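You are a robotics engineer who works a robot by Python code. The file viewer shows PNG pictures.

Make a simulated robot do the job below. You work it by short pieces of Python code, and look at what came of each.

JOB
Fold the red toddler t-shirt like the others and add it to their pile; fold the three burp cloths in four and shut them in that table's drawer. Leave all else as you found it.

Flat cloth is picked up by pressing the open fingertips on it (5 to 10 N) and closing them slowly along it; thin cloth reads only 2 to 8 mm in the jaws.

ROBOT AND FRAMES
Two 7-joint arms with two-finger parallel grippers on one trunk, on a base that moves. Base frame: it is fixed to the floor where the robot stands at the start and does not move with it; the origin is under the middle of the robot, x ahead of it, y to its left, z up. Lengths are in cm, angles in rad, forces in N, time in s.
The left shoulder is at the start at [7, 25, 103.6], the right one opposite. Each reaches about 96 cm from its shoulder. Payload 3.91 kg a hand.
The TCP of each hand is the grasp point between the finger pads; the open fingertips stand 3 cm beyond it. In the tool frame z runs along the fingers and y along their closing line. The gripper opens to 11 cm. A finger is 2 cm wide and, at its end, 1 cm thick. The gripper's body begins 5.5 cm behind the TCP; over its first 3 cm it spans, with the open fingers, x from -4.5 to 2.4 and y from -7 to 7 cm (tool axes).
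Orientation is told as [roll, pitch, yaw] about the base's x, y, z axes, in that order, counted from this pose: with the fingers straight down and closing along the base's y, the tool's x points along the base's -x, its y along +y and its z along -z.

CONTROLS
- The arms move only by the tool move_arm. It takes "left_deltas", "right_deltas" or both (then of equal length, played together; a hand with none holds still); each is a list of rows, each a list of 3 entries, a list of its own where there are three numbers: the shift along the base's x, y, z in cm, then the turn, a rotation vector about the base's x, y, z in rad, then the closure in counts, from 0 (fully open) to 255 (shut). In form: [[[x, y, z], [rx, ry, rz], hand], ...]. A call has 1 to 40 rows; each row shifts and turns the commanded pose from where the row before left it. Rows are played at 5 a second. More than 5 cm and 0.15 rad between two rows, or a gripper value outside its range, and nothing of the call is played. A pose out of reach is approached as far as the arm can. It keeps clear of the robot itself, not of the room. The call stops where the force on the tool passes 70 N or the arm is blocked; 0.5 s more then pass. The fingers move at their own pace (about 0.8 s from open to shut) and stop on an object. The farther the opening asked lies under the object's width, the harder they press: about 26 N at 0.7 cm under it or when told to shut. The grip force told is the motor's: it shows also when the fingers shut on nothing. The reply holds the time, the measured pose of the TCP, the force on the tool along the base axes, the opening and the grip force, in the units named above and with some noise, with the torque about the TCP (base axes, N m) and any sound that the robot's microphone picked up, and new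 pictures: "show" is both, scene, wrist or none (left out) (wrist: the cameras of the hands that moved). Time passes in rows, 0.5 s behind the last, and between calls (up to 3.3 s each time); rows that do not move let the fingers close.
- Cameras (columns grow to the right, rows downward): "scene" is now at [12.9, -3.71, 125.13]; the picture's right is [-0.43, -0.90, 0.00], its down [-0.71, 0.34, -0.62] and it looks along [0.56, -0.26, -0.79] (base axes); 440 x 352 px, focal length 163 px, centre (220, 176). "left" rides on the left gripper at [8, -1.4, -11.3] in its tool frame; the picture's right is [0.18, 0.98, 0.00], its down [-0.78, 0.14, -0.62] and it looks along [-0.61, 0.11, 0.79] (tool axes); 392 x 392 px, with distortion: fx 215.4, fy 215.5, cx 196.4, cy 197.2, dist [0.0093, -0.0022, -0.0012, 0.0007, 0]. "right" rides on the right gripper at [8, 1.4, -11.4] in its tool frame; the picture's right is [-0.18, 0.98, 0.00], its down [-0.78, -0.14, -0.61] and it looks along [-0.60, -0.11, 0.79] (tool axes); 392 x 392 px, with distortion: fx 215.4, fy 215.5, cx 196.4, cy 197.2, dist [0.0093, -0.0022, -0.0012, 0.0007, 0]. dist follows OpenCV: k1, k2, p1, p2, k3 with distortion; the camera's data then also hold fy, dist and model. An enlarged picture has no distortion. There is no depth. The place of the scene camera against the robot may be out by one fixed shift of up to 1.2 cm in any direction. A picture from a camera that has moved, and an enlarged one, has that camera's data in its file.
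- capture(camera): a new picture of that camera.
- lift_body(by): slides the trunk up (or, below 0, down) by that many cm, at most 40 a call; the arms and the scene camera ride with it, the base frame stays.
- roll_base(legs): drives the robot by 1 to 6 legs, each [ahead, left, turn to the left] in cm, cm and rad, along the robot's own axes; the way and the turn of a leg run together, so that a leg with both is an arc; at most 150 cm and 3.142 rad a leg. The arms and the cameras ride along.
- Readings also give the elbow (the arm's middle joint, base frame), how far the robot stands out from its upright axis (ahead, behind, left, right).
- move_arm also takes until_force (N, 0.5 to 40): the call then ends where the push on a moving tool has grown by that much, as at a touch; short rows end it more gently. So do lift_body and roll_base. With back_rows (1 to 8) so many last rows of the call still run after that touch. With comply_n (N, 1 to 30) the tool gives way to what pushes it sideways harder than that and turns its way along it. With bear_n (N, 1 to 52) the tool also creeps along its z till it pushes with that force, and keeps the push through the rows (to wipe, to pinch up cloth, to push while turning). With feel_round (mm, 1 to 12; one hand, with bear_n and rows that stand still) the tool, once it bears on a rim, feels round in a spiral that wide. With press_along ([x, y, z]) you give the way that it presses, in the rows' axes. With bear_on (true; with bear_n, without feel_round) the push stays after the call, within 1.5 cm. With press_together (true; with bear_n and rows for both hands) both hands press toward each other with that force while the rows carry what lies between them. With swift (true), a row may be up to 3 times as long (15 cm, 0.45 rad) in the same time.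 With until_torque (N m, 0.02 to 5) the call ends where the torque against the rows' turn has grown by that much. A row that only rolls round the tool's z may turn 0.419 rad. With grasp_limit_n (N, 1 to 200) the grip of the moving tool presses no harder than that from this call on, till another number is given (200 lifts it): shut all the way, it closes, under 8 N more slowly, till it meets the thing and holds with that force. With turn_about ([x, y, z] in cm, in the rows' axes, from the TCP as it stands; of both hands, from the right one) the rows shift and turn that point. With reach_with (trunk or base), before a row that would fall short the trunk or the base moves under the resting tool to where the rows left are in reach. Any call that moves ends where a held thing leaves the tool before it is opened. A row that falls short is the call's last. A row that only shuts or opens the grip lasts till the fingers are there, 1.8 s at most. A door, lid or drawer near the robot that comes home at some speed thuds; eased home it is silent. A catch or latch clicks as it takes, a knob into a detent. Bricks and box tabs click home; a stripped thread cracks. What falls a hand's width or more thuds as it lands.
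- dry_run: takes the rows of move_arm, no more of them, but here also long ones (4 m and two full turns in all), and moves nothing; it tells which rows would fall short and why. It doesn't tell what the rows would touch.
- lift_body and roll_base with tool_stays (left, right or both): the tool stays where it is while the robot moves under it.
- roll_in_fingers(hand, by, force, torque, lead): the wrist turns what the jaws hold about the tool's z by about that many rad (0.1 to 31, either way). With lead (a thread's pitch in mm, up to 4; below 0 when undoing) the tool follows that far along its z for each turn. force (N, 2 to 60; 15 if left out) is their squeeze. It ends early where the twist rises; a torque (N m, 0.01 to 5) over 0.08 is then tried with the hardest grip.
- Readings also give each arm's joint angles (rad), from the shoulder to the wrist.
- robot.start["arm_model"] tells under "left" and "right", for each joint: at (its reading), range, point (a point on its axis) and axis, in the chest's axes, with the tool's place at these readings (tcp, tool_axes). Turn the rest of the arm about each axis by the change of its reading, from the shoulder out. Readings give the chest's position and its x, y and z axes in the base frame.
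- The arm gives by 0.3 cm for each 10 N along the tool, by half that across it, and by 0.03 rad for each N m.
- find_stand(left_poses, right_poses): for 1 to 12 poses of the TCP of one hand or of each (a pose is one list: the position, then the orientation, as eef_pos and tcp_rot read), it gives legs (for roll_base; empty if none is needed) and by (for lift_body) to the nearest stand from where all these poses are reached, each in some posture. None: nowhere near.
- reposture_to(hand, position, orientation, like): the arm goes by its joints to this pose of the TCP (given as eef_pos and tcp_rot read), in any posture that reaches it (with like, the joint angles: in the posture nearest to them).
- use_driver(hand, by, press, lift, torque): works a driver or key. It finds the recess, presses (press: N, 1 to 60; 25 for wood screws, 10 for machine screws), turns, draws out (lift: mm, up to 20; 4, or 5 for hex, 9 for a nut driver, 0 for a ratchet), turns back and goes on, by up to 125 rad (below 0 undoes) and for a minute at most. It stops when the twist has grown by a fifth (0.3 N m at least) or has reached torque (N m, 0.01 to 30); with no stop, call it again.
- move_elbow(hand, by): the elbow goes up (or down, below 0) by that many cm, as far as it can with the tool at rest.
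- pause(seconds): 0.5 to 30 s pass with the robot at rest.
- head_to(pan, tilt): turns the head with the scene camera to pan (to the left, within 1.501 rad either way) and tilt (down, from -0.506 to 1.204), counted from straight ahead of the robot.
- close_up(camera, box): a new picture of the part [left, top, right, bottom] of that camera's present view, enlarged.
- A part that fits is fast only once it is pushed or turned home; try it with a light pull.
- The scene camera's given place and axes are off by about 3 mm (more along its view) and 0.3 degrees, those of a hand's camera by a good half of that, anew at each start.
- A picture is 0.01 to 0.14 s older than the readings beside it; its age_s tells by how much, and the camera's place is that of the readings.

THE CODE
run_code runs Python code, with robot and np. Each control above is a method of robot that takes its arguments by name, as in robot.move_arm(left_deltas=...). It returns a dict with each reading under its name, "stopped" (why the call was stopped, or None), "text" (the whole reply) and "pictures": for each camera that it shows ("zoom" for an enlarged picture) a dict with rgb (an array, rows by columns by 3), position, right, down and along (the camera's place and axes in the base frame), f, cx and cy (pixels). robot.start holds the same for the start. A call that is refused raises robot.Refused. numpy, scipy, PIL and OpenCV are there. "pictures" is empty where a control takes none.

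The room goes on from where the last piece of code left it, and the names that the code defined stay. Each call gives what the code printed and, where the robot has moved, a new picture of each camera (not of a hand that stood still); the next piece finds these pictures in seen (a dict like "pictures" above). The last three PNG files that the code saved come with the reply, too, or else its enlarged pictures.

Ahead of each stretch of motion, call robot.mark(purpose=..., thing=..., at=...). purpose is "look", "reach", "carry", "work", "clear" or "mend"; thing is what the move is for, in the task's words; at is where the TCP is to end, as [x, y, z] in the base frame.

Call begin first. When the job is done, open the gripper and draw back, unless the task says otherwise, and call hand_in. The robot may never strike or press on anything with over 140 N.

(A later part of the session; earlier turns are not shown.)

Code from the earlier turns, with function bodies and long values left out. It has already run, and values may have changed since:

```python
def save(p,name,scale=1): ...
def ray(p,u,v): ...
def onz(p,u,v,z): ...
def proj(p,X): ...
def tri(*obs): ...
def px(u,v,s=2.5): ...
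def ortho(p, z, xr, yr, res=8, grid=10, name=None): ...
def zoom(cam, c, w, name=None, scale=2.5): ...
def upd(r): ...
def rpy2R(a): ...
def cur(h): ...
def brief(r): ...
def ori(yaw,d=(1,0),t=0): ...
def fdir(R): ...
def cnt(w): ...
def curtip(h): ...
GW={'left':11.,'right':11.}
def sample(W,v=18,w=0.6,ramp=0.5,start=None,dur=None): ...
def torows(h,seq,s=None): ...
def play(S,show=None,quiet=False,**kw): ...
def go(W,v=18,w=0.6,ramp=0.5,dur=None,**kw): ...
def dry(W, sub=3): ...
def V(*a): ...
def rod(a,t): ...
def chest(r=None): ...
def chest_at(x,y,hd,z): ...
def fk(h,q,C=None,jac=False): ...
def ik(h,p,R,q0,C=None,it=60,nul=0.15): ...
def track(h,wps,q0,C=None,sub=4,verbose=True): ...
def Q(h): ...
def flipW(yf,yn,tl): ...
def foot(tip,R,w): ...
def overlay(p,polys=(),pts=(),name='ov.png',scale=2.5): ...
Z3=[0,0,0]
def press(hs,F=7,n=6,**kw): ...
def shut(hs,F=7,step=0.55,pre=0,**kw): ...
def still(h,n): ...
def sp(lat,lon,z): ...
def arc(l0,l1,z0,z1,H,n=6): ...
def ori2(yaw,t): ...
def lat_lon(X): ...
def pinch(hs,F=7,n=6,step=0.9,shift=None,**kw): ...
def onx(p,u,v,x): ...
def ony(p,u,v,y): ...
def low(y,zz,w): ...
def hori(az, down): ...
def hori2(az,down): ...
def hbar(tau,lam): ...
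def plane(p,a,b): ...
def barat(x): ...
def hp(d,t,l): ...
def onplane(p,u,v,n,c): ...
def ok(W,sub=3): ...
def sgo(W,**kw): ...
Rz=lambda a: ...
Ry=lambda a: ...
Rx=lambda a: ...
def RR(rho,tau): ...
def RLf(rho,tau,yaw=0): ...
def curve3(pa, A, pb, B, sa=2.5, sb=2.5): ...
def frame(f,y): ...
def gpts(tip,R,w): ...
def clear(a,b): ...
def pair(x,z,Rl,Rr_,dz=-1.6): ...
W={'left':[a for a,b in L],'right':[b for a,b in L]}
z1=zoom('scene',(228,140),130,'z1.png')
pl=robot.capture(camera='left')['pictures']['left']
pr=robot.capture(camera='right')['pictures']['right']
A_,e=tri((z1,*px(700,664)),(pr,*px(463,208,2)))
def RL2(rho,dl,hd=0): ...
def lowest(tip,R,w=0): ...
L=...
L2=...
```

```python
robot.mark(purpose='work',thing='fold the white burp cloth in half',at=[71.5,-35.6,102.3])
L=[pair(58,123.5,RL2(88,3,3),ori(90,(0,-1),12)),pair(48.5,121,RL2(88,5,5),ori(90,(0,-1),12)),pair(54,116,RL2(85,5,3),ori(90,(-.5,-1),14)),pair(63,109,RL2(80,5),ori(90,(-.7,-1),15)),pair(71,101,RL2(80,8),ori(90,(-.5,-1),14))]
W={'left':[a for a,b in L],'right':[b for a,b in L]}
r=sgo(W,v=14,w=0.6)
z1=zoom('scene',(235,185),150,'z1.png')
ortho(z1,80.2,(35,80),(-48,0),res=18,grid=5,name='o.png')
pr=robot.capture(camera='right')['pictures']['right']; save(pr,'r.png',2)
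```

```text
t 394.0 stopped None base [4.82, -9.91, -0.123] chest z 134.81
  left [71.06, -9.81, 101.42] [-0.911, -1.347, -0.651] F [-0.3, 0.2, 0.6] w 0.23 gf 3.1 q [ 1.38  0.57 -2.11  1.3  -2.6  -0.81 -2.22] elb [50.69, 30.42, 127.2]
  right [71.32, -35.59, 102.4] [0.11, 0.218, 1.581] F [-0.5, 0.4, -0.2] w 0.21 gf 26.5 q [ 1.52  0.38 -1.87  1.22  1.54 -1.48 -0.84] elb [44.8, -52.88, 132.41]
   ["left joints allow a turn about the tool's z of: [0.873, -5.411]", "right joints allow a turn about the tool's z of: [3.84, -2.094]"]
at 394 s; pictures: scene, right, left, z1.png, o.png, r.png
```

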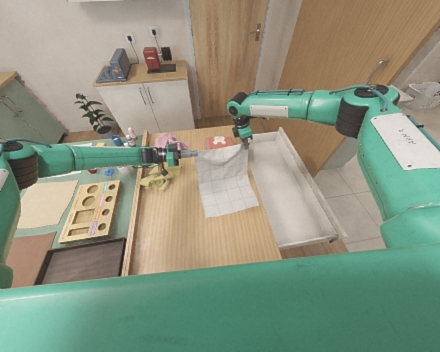

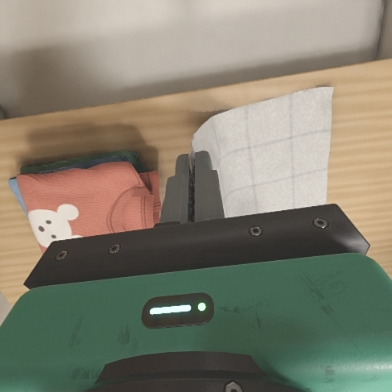

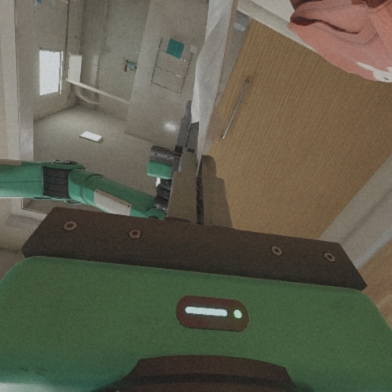

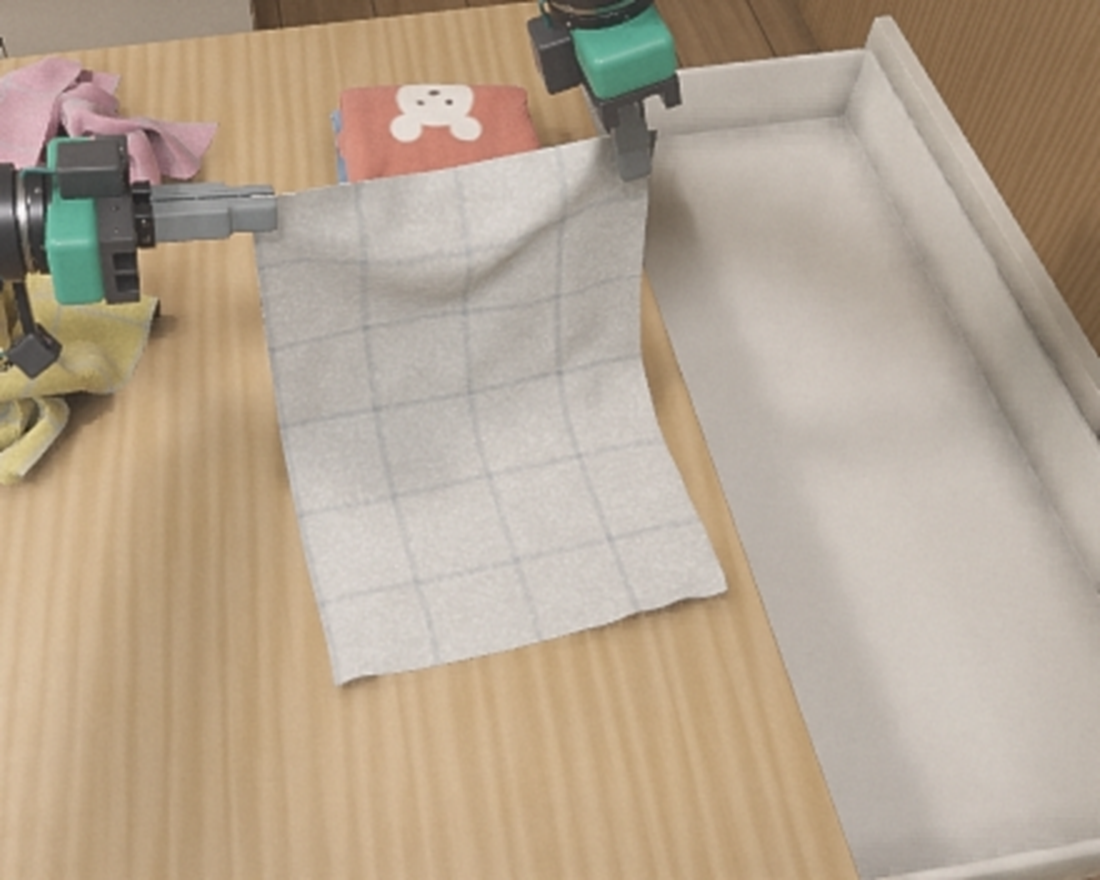

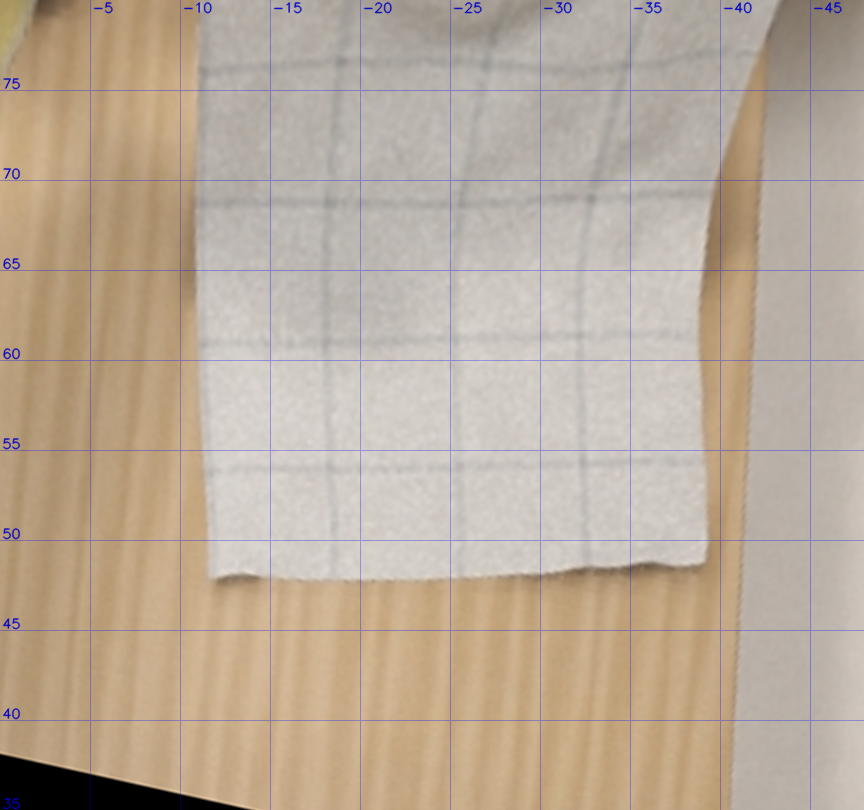

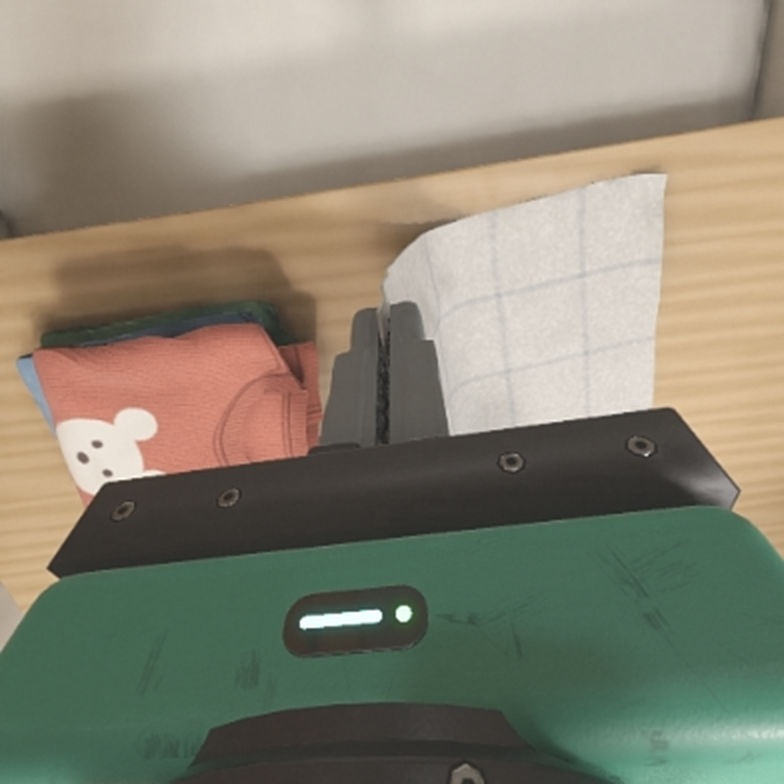

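```python
print('A',onz(pr,*px(667,175,2),80.3))
W={'left':[(V(66,-12.8,97.5),RL2(92,13),0),(V(59,-12.8,93.3),RL2(106,23),0),(V(53,-12.9,88),RL2(116,33,4),0),(V(49.5,-12.9,83.0),RL2(122,39,8),0)],
   'right':[(V(66.3,-36.4,95.9),ori(90,(.4,-1),13),0),(V(60,-36.7,91.8),ori(90,(1,-.6),23),0),(V(54.6,-37,86.6),ori(90,(1,-.4),32),0),(V(51.5,-37.1,82.0),ori(90,(1,-.3),40),0)]}
print(lowest(*W['left'][-1]),lowest(*W['right'][-1]))
robot.mark(purpose='work',thing='fold the white burp cloth in half',at=[49.6,-36.5,84.3])
r=sgo(W,v=11,w=0.5)
z1=zoom('scene',(235,195),110,'z1.png')
ortho(z1,80.4,(35,80),(-48,0),res=18,grid=5,name='o.png')
pl=robot.capture(camera='left')['pictures']['left']; save(pl,'l.png',2)
```

```text
A [ 48.45 -37.98  80.3 ]
81.92911823085369 81.19961747111608
t 398.1 stopped None base [4.82, -9.9, -0.123] chest z 134.79
  left [49.26, -10.67, 85.03] [0.565, -0.723, -2.206] F [0.1, 0.3, 0.6] w 0.23 gf 3.6 q [ 1.05  0.68 -2.    1.82 -2.88  0.15 -2.99] elb [45.11, 34.5, 118.11]
  right [49.6, -36.58, 84.27] [-0.684, 0.182, 1.508] F [1.5, -0.4, -0.9] w 0.21 gf 25.8 q [ 1.11  0.71 -2.14  1.97  0.06 -1.26  0.24] elb [33.37, -63.3, 120.01]
   ["left joints allow a turn about the tool's z of: [0.0, -6.283]", "right joints allow a turn about the tool's z of: [4.712, -3.491]"]
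at 398 s; pictures: scene, right, left, z1.png, o.png, l.png
```

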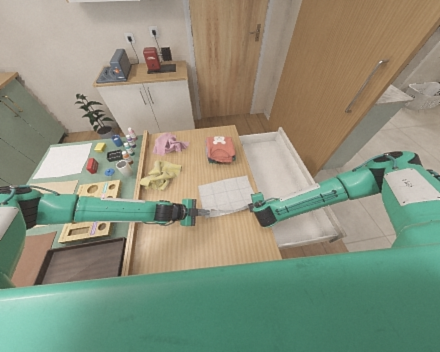

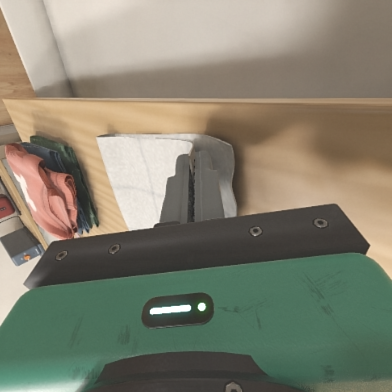

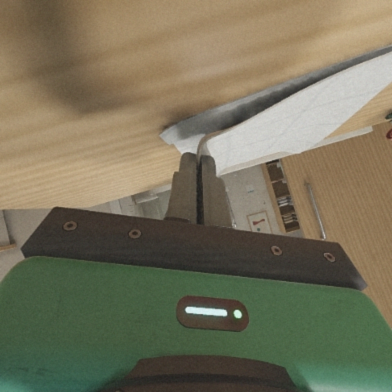

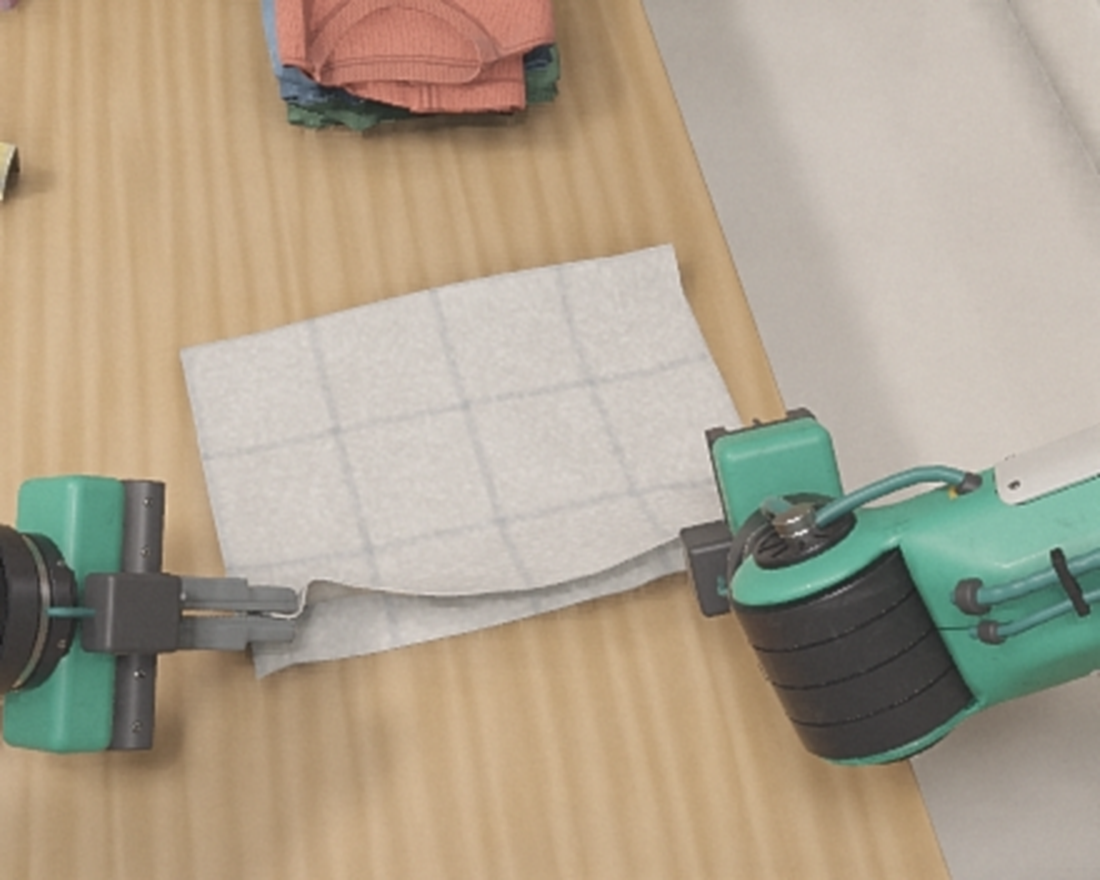

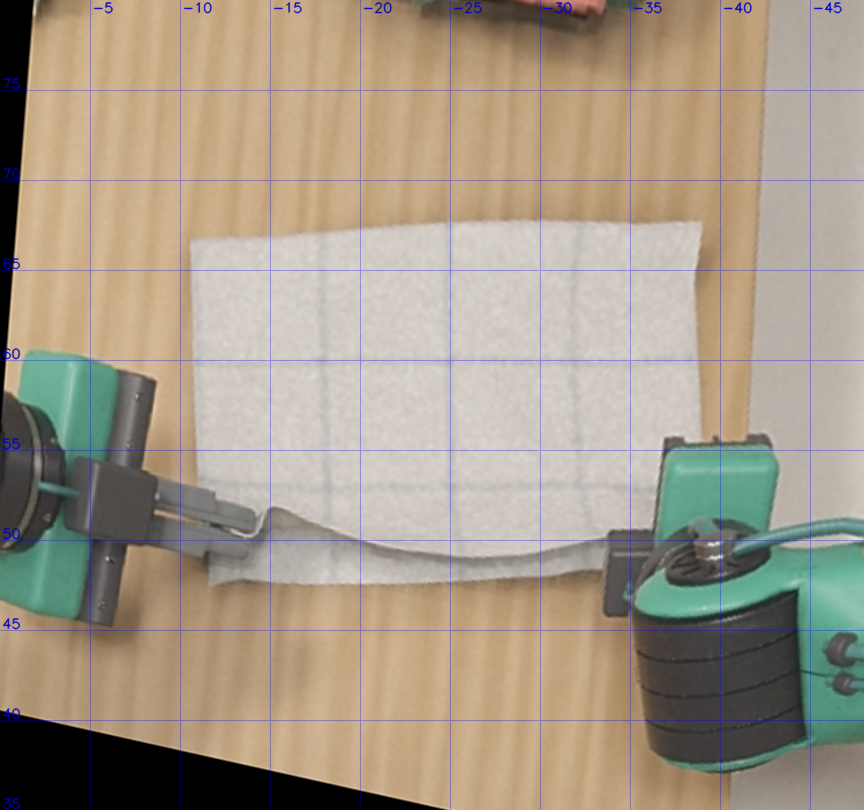

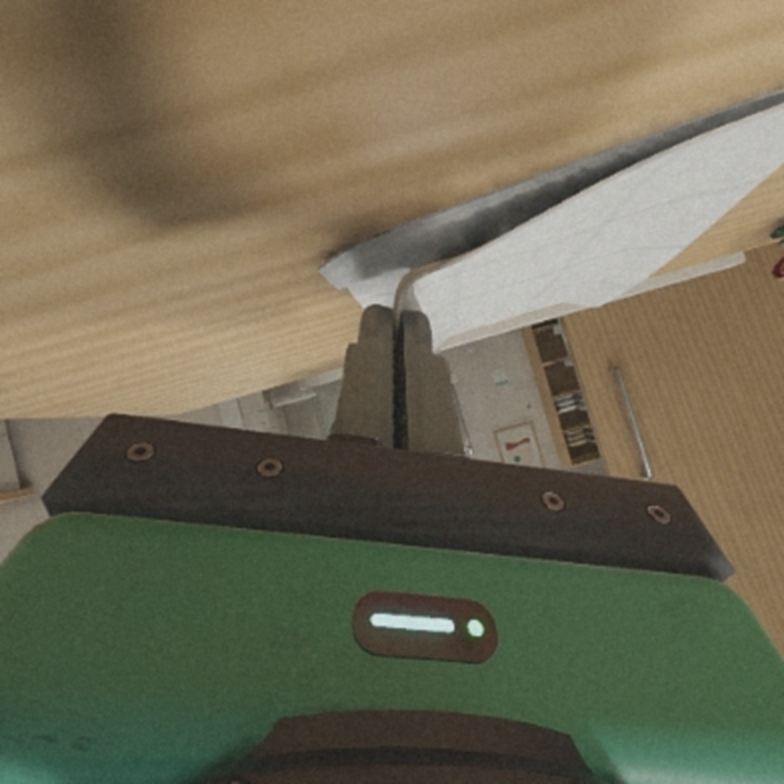

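```python
l0,r0=curtip('left'),curtip('right')
robot.mark(purpose='clear',thing='white burp cloth, first fold',at=[52,-27,95])
r=go({'left':[(l0[0]+V(-0.9,0.3,-0.5),None,0)],'right':[(r0[0]+V(-0.6,0.2,-0.2),None,0)]},dur=0.8,quiet=True)
r=go({'left':[(None,None,2.0)],'right':[(None,None,2.0)]},dur=0.6,quiet=True)
l0,r0=curtip('left'),curtip('right')
W={'left':[(l0[0]+V(-1,3.2,2.0),None,2.2),(l0[0]+V(0,9,9),RL2(90,42,8),3),(V(54,4,98),ori(-5,(0,-1),35),3)],
   'right':[(r0[0]+V(-3.0,0,2.4),None,2.2),(V(49,-33,89),ori(60,(1,0),28),3),(V(56,-25,93),ori(0,(1,0),8),3)]}
r=sgo(W,v=14,w=0.7)
z1=zoom('scene',(225,195),110,'z1.png')
ortho(z1,80.4,(35,80),(-48,0),res=18,grid=5,name='o.png')
pr=robot.capture(camera='right')['pictures']['right']; save(pr,'r.png',2)
```

```text
t 405.0 stopped None base [4.82, -9.9, -0.123] chest z 134.85
  left [54.01, 5.64, 100.45] [-0.609, -0.05, -0.079] F [-0.3, 0.4, 0.6] w 2.92 gf 0.1 q [ 1.57  1.07 -2.12  2.06 -1.43  0.56 -2.36] elb [39.4, 45.9, 133.79]
  right [55.54, -24.97, 95.91] [-0.003, -0.133, -0.004] F [-0.1, 0.5, 0.0] w 2.9 gf 0.0 q [ 1.09  0.56 -1.52  1.86  1.   -1.44  1.21] elb [37.38, -58.48, 118.9]
   ["left joints allow a turn about the tool's z of: [0.524, -5.585]", "right joints allow a turn about the tool's z of: [2.793, -4.538]"]
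at 405 s; pictures: scene, right, left, z1.png, o.png, r.png
```

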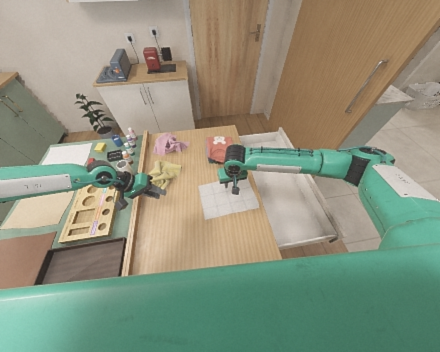

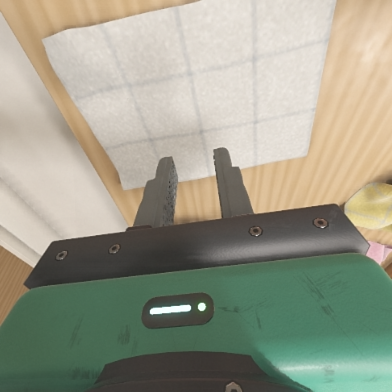

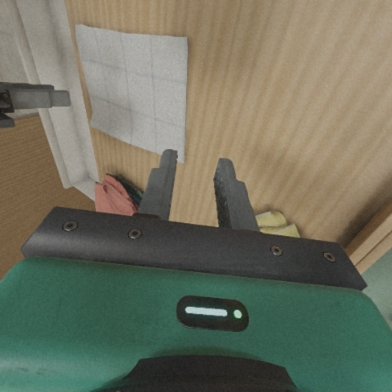

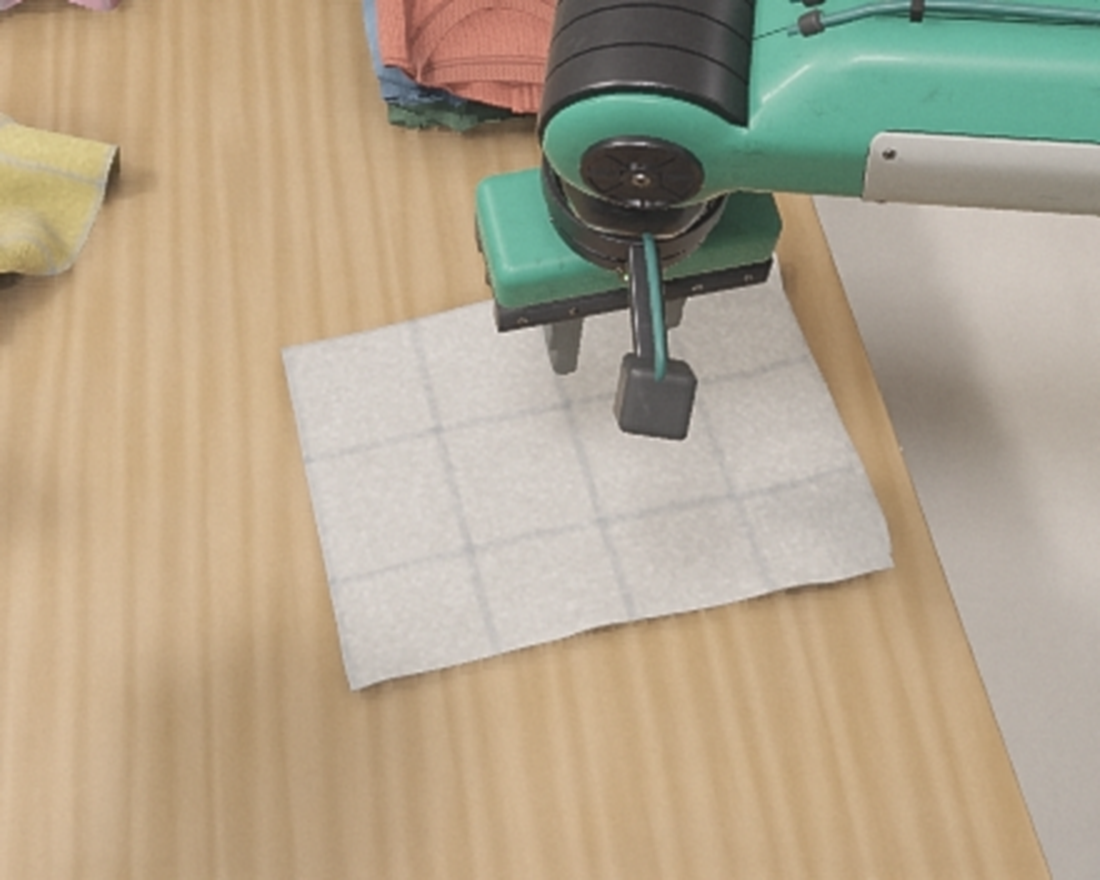

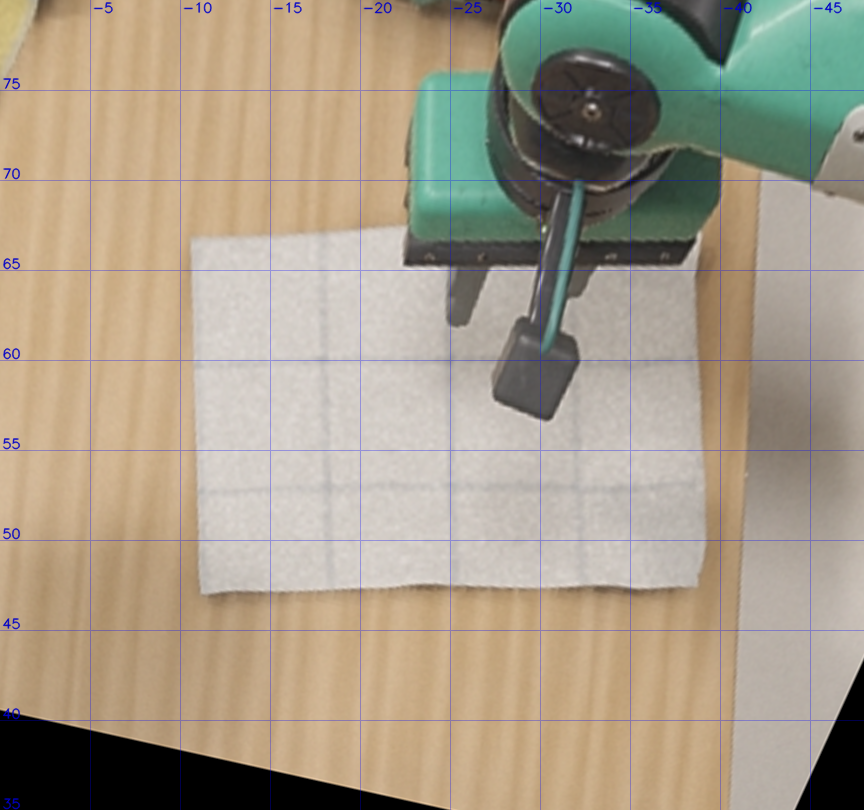

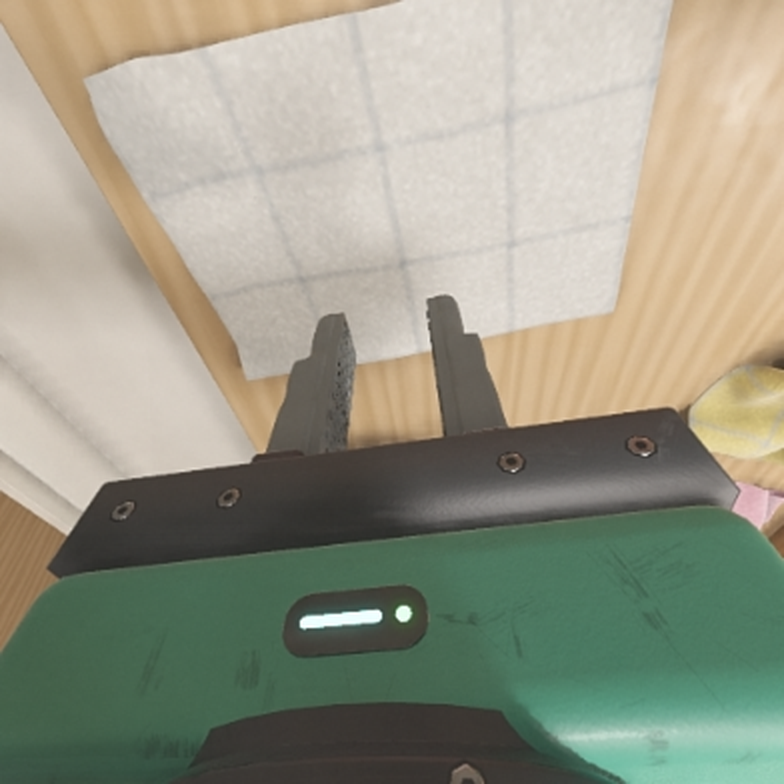

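```python
pts={k:onz(pr,*px(*uv,2),80.45) for k,uv in dict(nr=(84,78),mr=(150,200),mr2=(208,295),fr=(246,380),fl=(615,312),ml=(633,217),ml2=(659,80),nl=(671,3),nm=(356,13),c1=(381,148),c2=(402,262)).items()}
for k,v in pts.items(): print(k,v.round(2))
# drawer check in the scene picture
p=robot.capture(camera='scene')['pictures']['scene']
zd=zoom('scene',(290,185),160,'zd.png')
ortho(zd,66,(25,110),(-85,-35),res=11,grid=5,name='o.png');
```

```text
nr [ 47.73 -38.21  80.45]
mr [ 53.45 -38.4   80.45]
mr2 [ 59.87 -38.18  80.45]
fr [ 67.8  -38.99  80.45]
fl [ 66.76 -10.5   80.45]
ml [ 59.78 -10.69  80.45]
ml2 [ 52.91 -10.9   80.45]
nl [ 50.05 -11.09  80.45]
nm [ 47.8  -24.87  80.45]
c1 [ 53.26 -24.85  80.45]
c2 [ 59.98 -24.84  80.45]
at 405 s; pictures: zd.png, o.png
```

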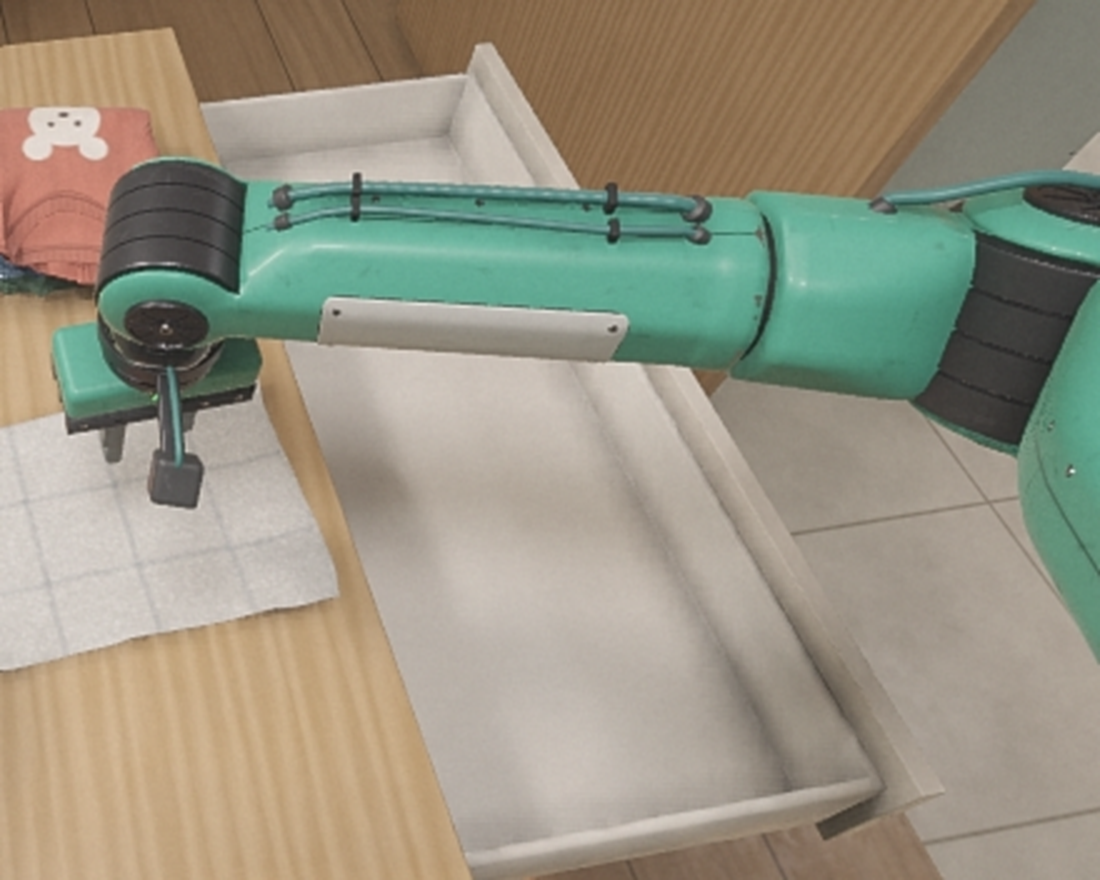

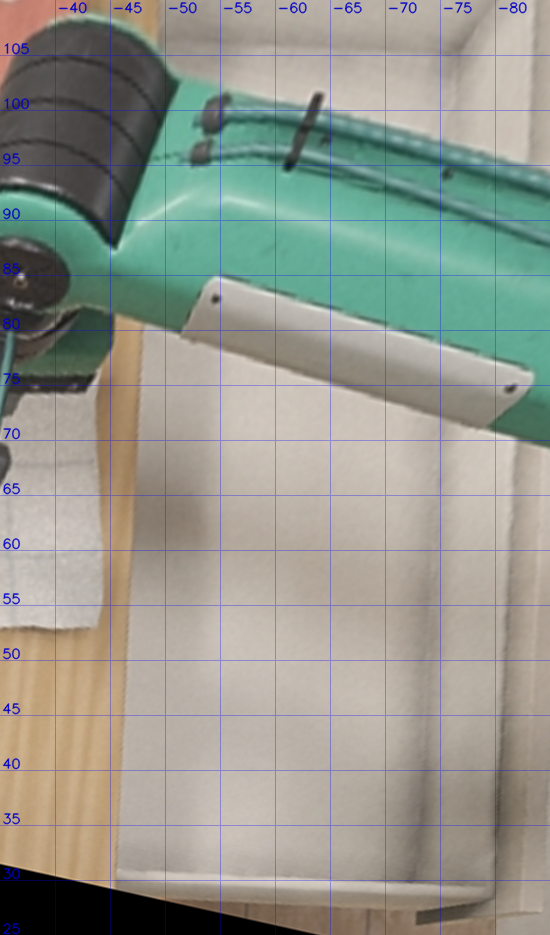

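```python
R0=ori(1,(1,0),0)
robot.mark(purpose='reach',thing='middle of the white burp cloth',at=[57.5,-24.55,83.6])
r=sgo({'right':[(V(57.4,-24.55,85),R0,3),(V(57.5,-24.55,81.2),R0,3)]},v=12,quiet=True)
r=pinch(['right'],F=7,step=1.0)
robot.mark(purpose='work',thing='fold the white burp cloth in four',at=[57.5,-26,100])
r=sgo({'right':[(V(57.5,-24.55,88),R0,0),(V(57.5,-24.8,97),R0,0)]},v=11)
z1=zoom('scene',(228,185),80,'z1.png')
pl=robot.capture(camera='left')['pictures']['left']; save(pl,'l.png',2)
pr=robot.capture(camera='right')['pictures']['right']; save(pr,'r.png',2)
```

```text
press [('right', 83.38, [-0.6, -0.8, 6.6])] None
t 414.8 stopped None base [4.82, -9.91, -0.123] chest z 134.81
  left [53.99, 5.68, 100.46] [-0.611, -0.052, -0.078] F [-0.3, 0.4, 0.5] w 2.92 gf 0.0 q [ 1.57  1.07 -2.12  2.06 -1.42  0.56 -2.36] elb [39.4, 45.9, 133.79]
  right [57.53, -24.5, 83.37] [0.009, -0.002, 0.019] F [-0.6, 0.4, 6.4] w 0.09 gf 2.5 q [ 0.96  0.44 -1.57  1.5   1.03 -1.28  1.  ] elb [37.39, -53.9, 113.72]
   ["right joints allow a turn about the tool's z of: [2.793, -4.189]"]
t 415.9 stopped stopped in row 4 (right hand): the held thing left the tool; the commanded pose is now the measured one base [4.82, -9.9, -0.123] chest z 134.83
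  left [54.01, 5.68, 100.46] [-0.611, -0.05, -0.079] F [-0.3, 0.4, 0.7] w 2.92 gf 0.1 q [ 1.57  1.07 -2.12  2.06 -1.43  0.56 -2.36] elb [39.4, 45.9, 133.79]
  right [57.52, -24.59, 87.03] [-0.004, 0.004, 0.019] F [-0.7, 0.7, 0.2] w 0.02 gf 0.1 q [ 1.    0.46 -1.54  1.58  1.05 -1.36  1.03] elb [37.81, -54.89, 115.11]
   ["right joints allow a turn about the tool's z of: [2.793, -4.189]", 'stopped in row 4 (right hand): the held thing left the tool; the commanded pose is now the measured one']
at 416 s; pictures: scene, right, z1.png, l.png, r.png
```

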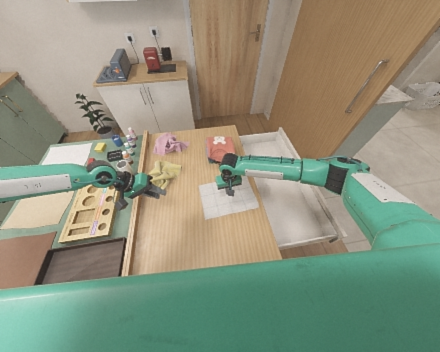

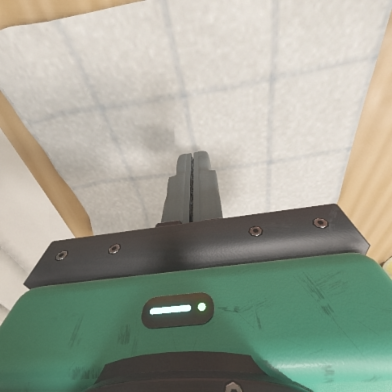

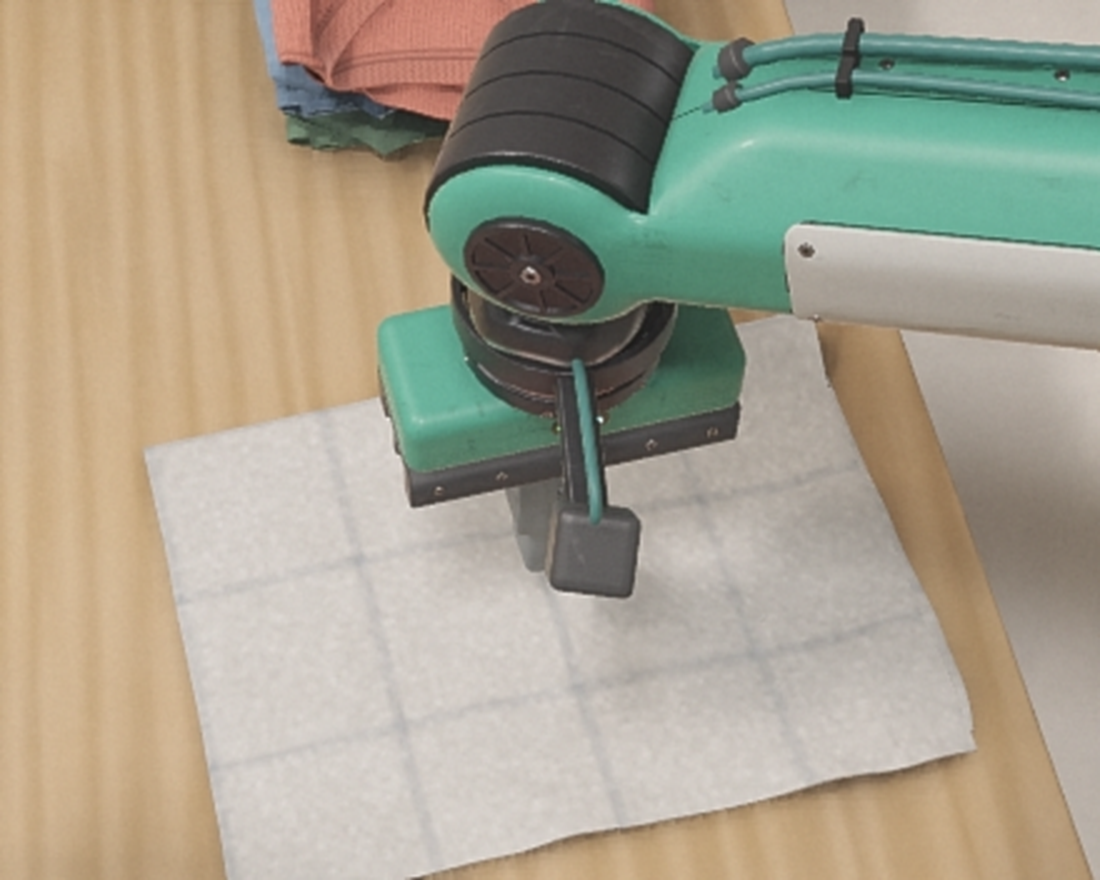

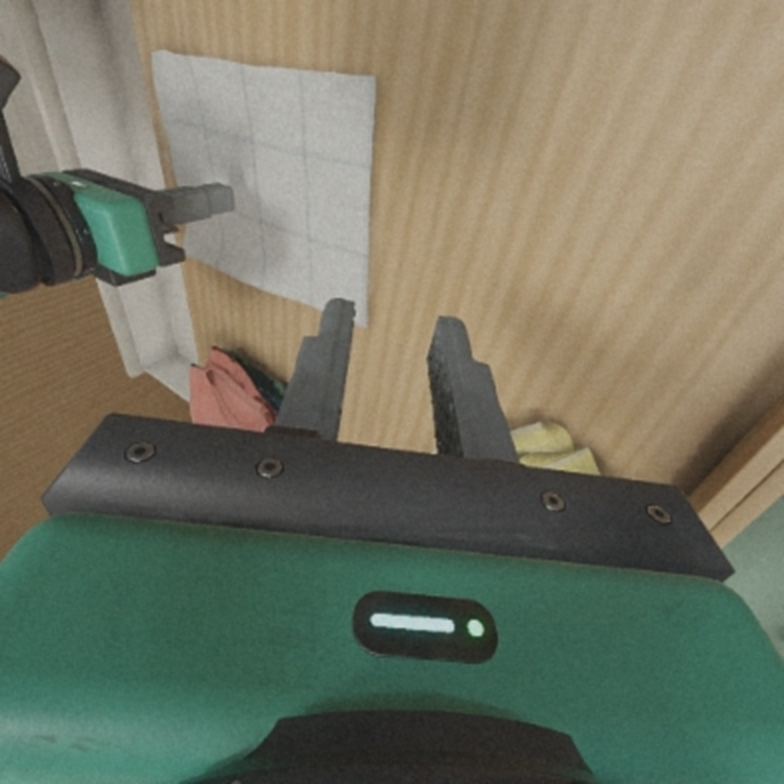

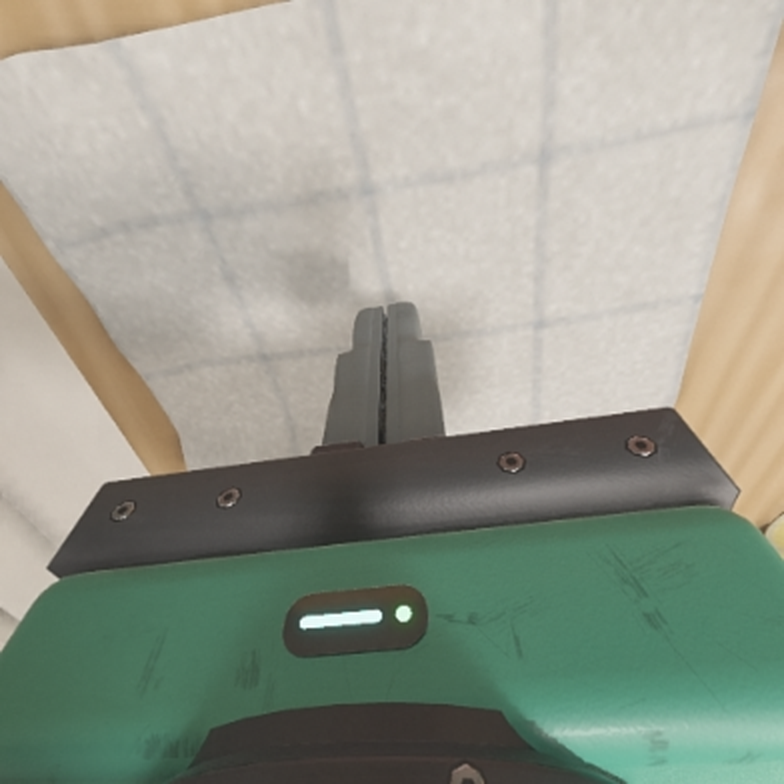

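```python
robot.mark(purpose='mend',thing='middle of the white burp cloth: pinch again',at=[57.5,-24.55,83.4])
r=go({'right':[(V(57.5,-24.55,83.3),R0,5.5),(V(57.5,-24.55,81.0),R0,5.5)]},v=5,quiet=True)
r=pinch(['right'],F=9,step=0.6)
pl=robot.capture(camera='left')['pictures']['left']
z3=zoom('left',(130,100),160,'z3.png')
pr=robot.capture(camera='right')['pictures']['right']; save(pr,'r.png',2)
```

```text
press [('right', 83.35, [-1.9, -1.2, 9.7])] None
t 424.0 stopped None base [4.82, -9.91, -0.123] chest z 134.85
  left [54.0, 5.7, 100.48] [-0.611, -0.052, -0.079] F [-0.1, 0.6, 0.6] w 2.92 gf 0.0 q [ 1.57  1.07 -2.12  2.06 -1.42  0.56 -2.37] elb [39.4, 45.9, 133.79]
  right [57.58, -24.46, 83.35] [0.005, -0.003, 0.023] F [-1.0, 0.7, 8.1] w 0.23 gf 25.8 q [ 0.95  0.43 -1.55  1.5   1.01 -1.3   1.  ] elb [37.11, -53.8, 113.4]
   ["right joints allow a turn about the tool's z of: [2.793, -4.189]"]
at 424 s; pictures: scene, right, z3.png, r.png
```

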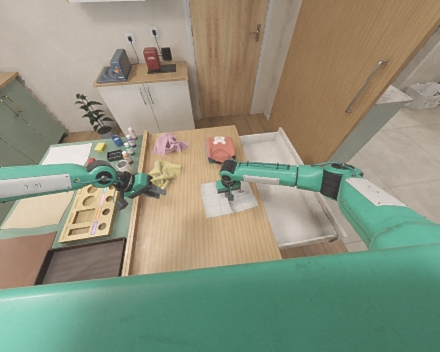

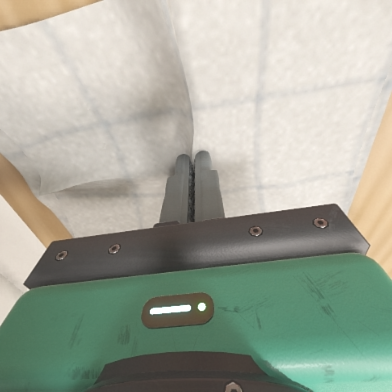

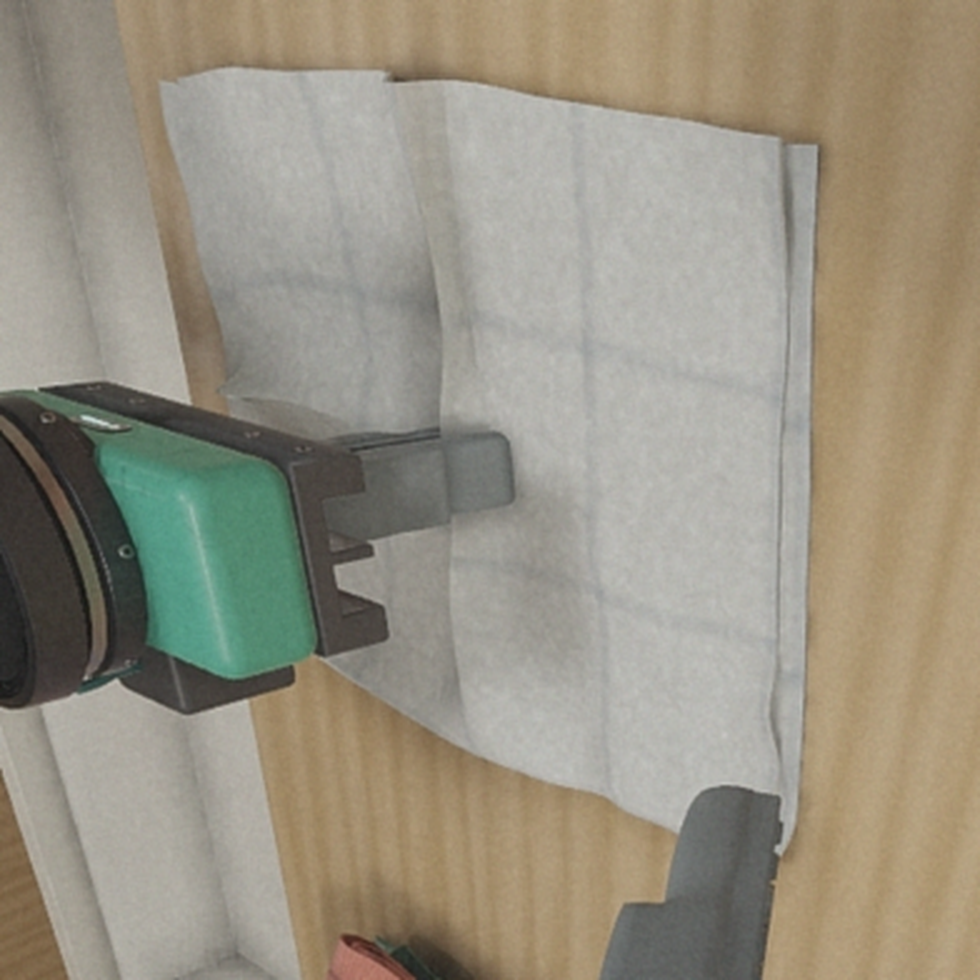

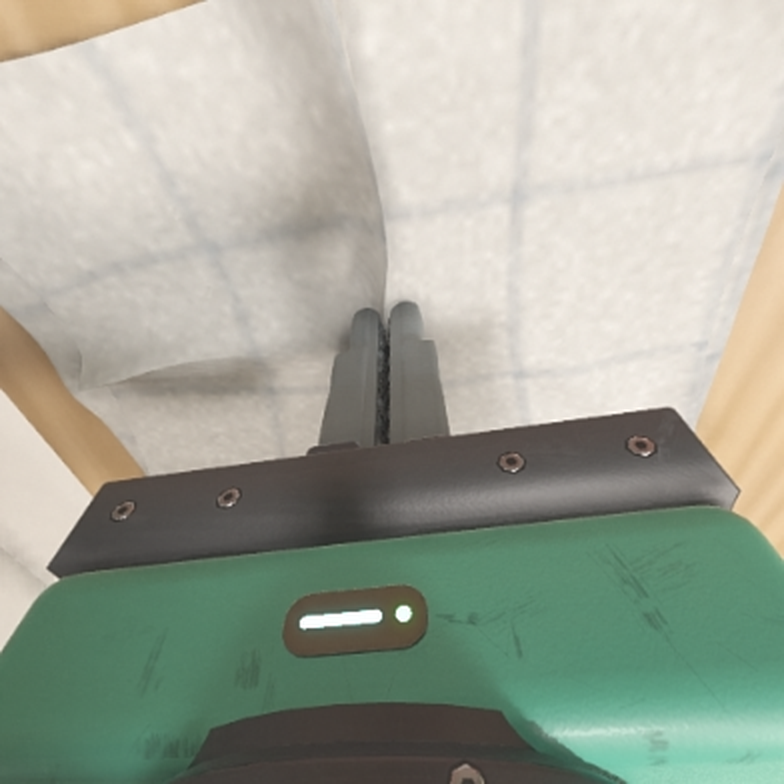

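```python
for k,uv in dict(low_nl=(817,145),top_nl=(780,138),low_ml=(810,430),top_ml=(781,430),low_fl=(797,830),nr=(162,83),mr=(222,390)).items(): print(k,onz(z3,*px(*uv),80.3).round(2))
print('before nl',onz(pl,*px(375,76,2),80.3),'nr',onz(pl,*px(153,52,2),80.3),'fl',onz(pl,*px(368,326,2),80.3))
z1=zoom('scene',(228,200),80,'z1.png')
z4=zoom('right',(180,110),220,'z4.png')
```

```text
low_nl [ 47.73 -11.35  80.3 ]
top_nl [ 47.7  -12.46  80.3 ]
low_ml [ 53.8  -11.21  80.3 ]
top_ml [ 53.98 -12.17  80.3 ]
low_fl [ 65.27 -11.06  80.3 ]
nr [ 48.62 -37.69  80.3 ]
mr [ 57.49 -37.83  80.3 ]
before nl [ 47.02 -10.72  80.3 ] nr [ 47.49 -37.09  80.3 ] fl [ 66.35 -10.11  80.3 ]
at 424 s; pictures: z1.png, z4.png
```

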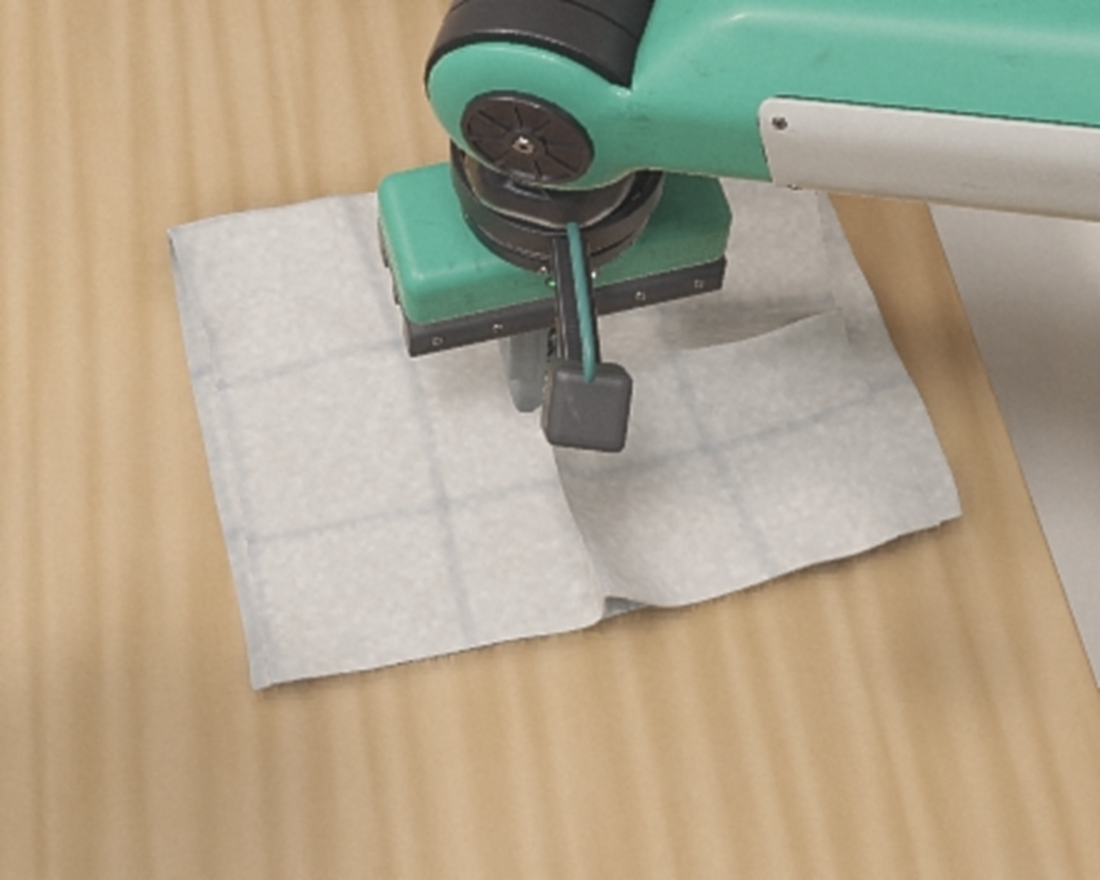

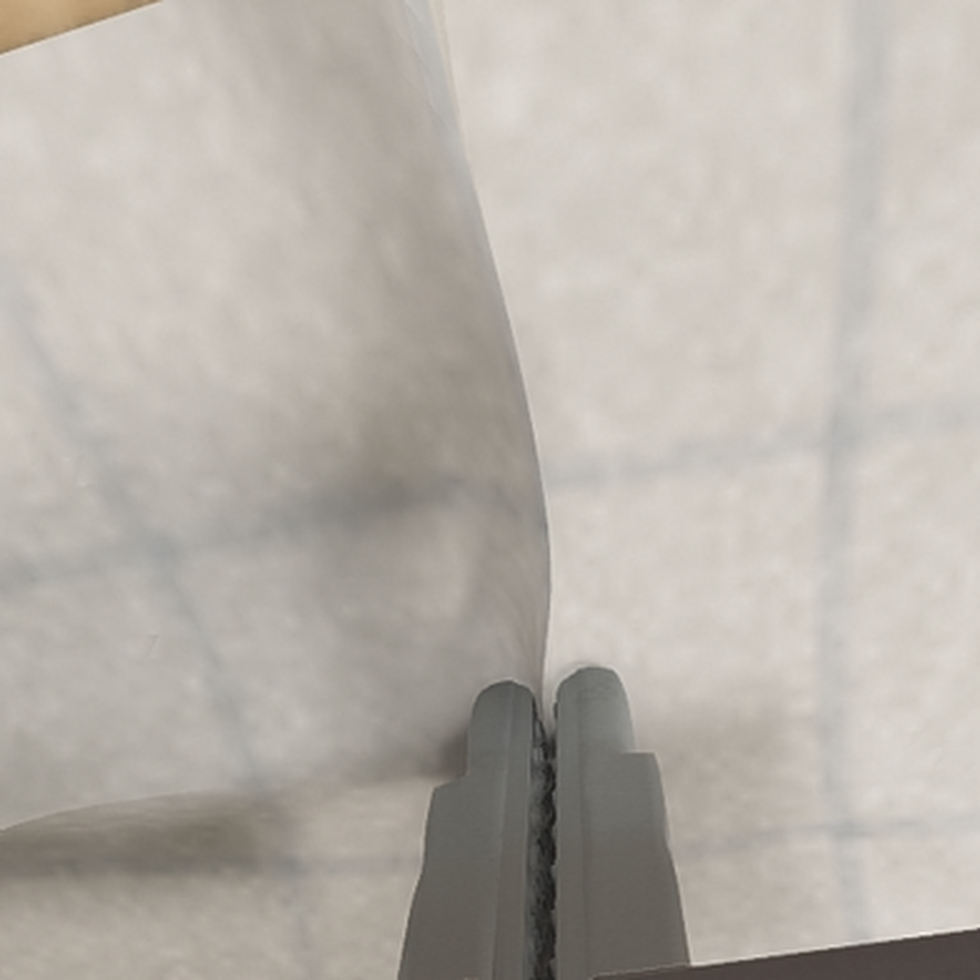

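```python
robot.mark(purpose='mend',thing='white burp cloth: spread the ridge flat again',at=[57.5,-24.5,83.4])
rows=[[Z3,Z3,int(round(cnt(w)))] for w in (0.9,1.6,2.3,2.9,3.4,3.4)]
r=upd(robot.move_arm(right_deltas=rows,bear_n=6)); GW['right']=3.4; brief(r)
z3=zoom('left',(130,100),160,'z3.png')
z1=zoom('scene',(228,200),80,'z1.png')
pr=robot.capture(camera='right')['pictures']['right']; save(pr,'r.png',2)
```

```text
t 425.8 stopped None base [4.82, -9.91, -0.123] chest z 134.84
  left [54.01, 5.68, 100.48] [-0.609, -0.05, -0.078] F [-0.2, 0.3, 0.5] w 2.92 gf 0.0 q [ 1.57  1.07 -2.12  2.06 -1.42  0.56 -2.36] elb [39.4, 45.9, 133.79]
  right [57.55, -24.51, 83.37] [0.0, -0.005, 0.018] F [0.0, -1.1, 5.6] w 3.36 gf 0.1 q [ 0.95  0.43 -1.55  1.5   1.   -1.3   1.  ] elb [37.11, -53.89, 113.29]
   ["right joints allow a turn about the tool's z of: [2.793, -4.189]"]
at 426 s; pictures: scene, right, z3.png, z1.png, r.png
```

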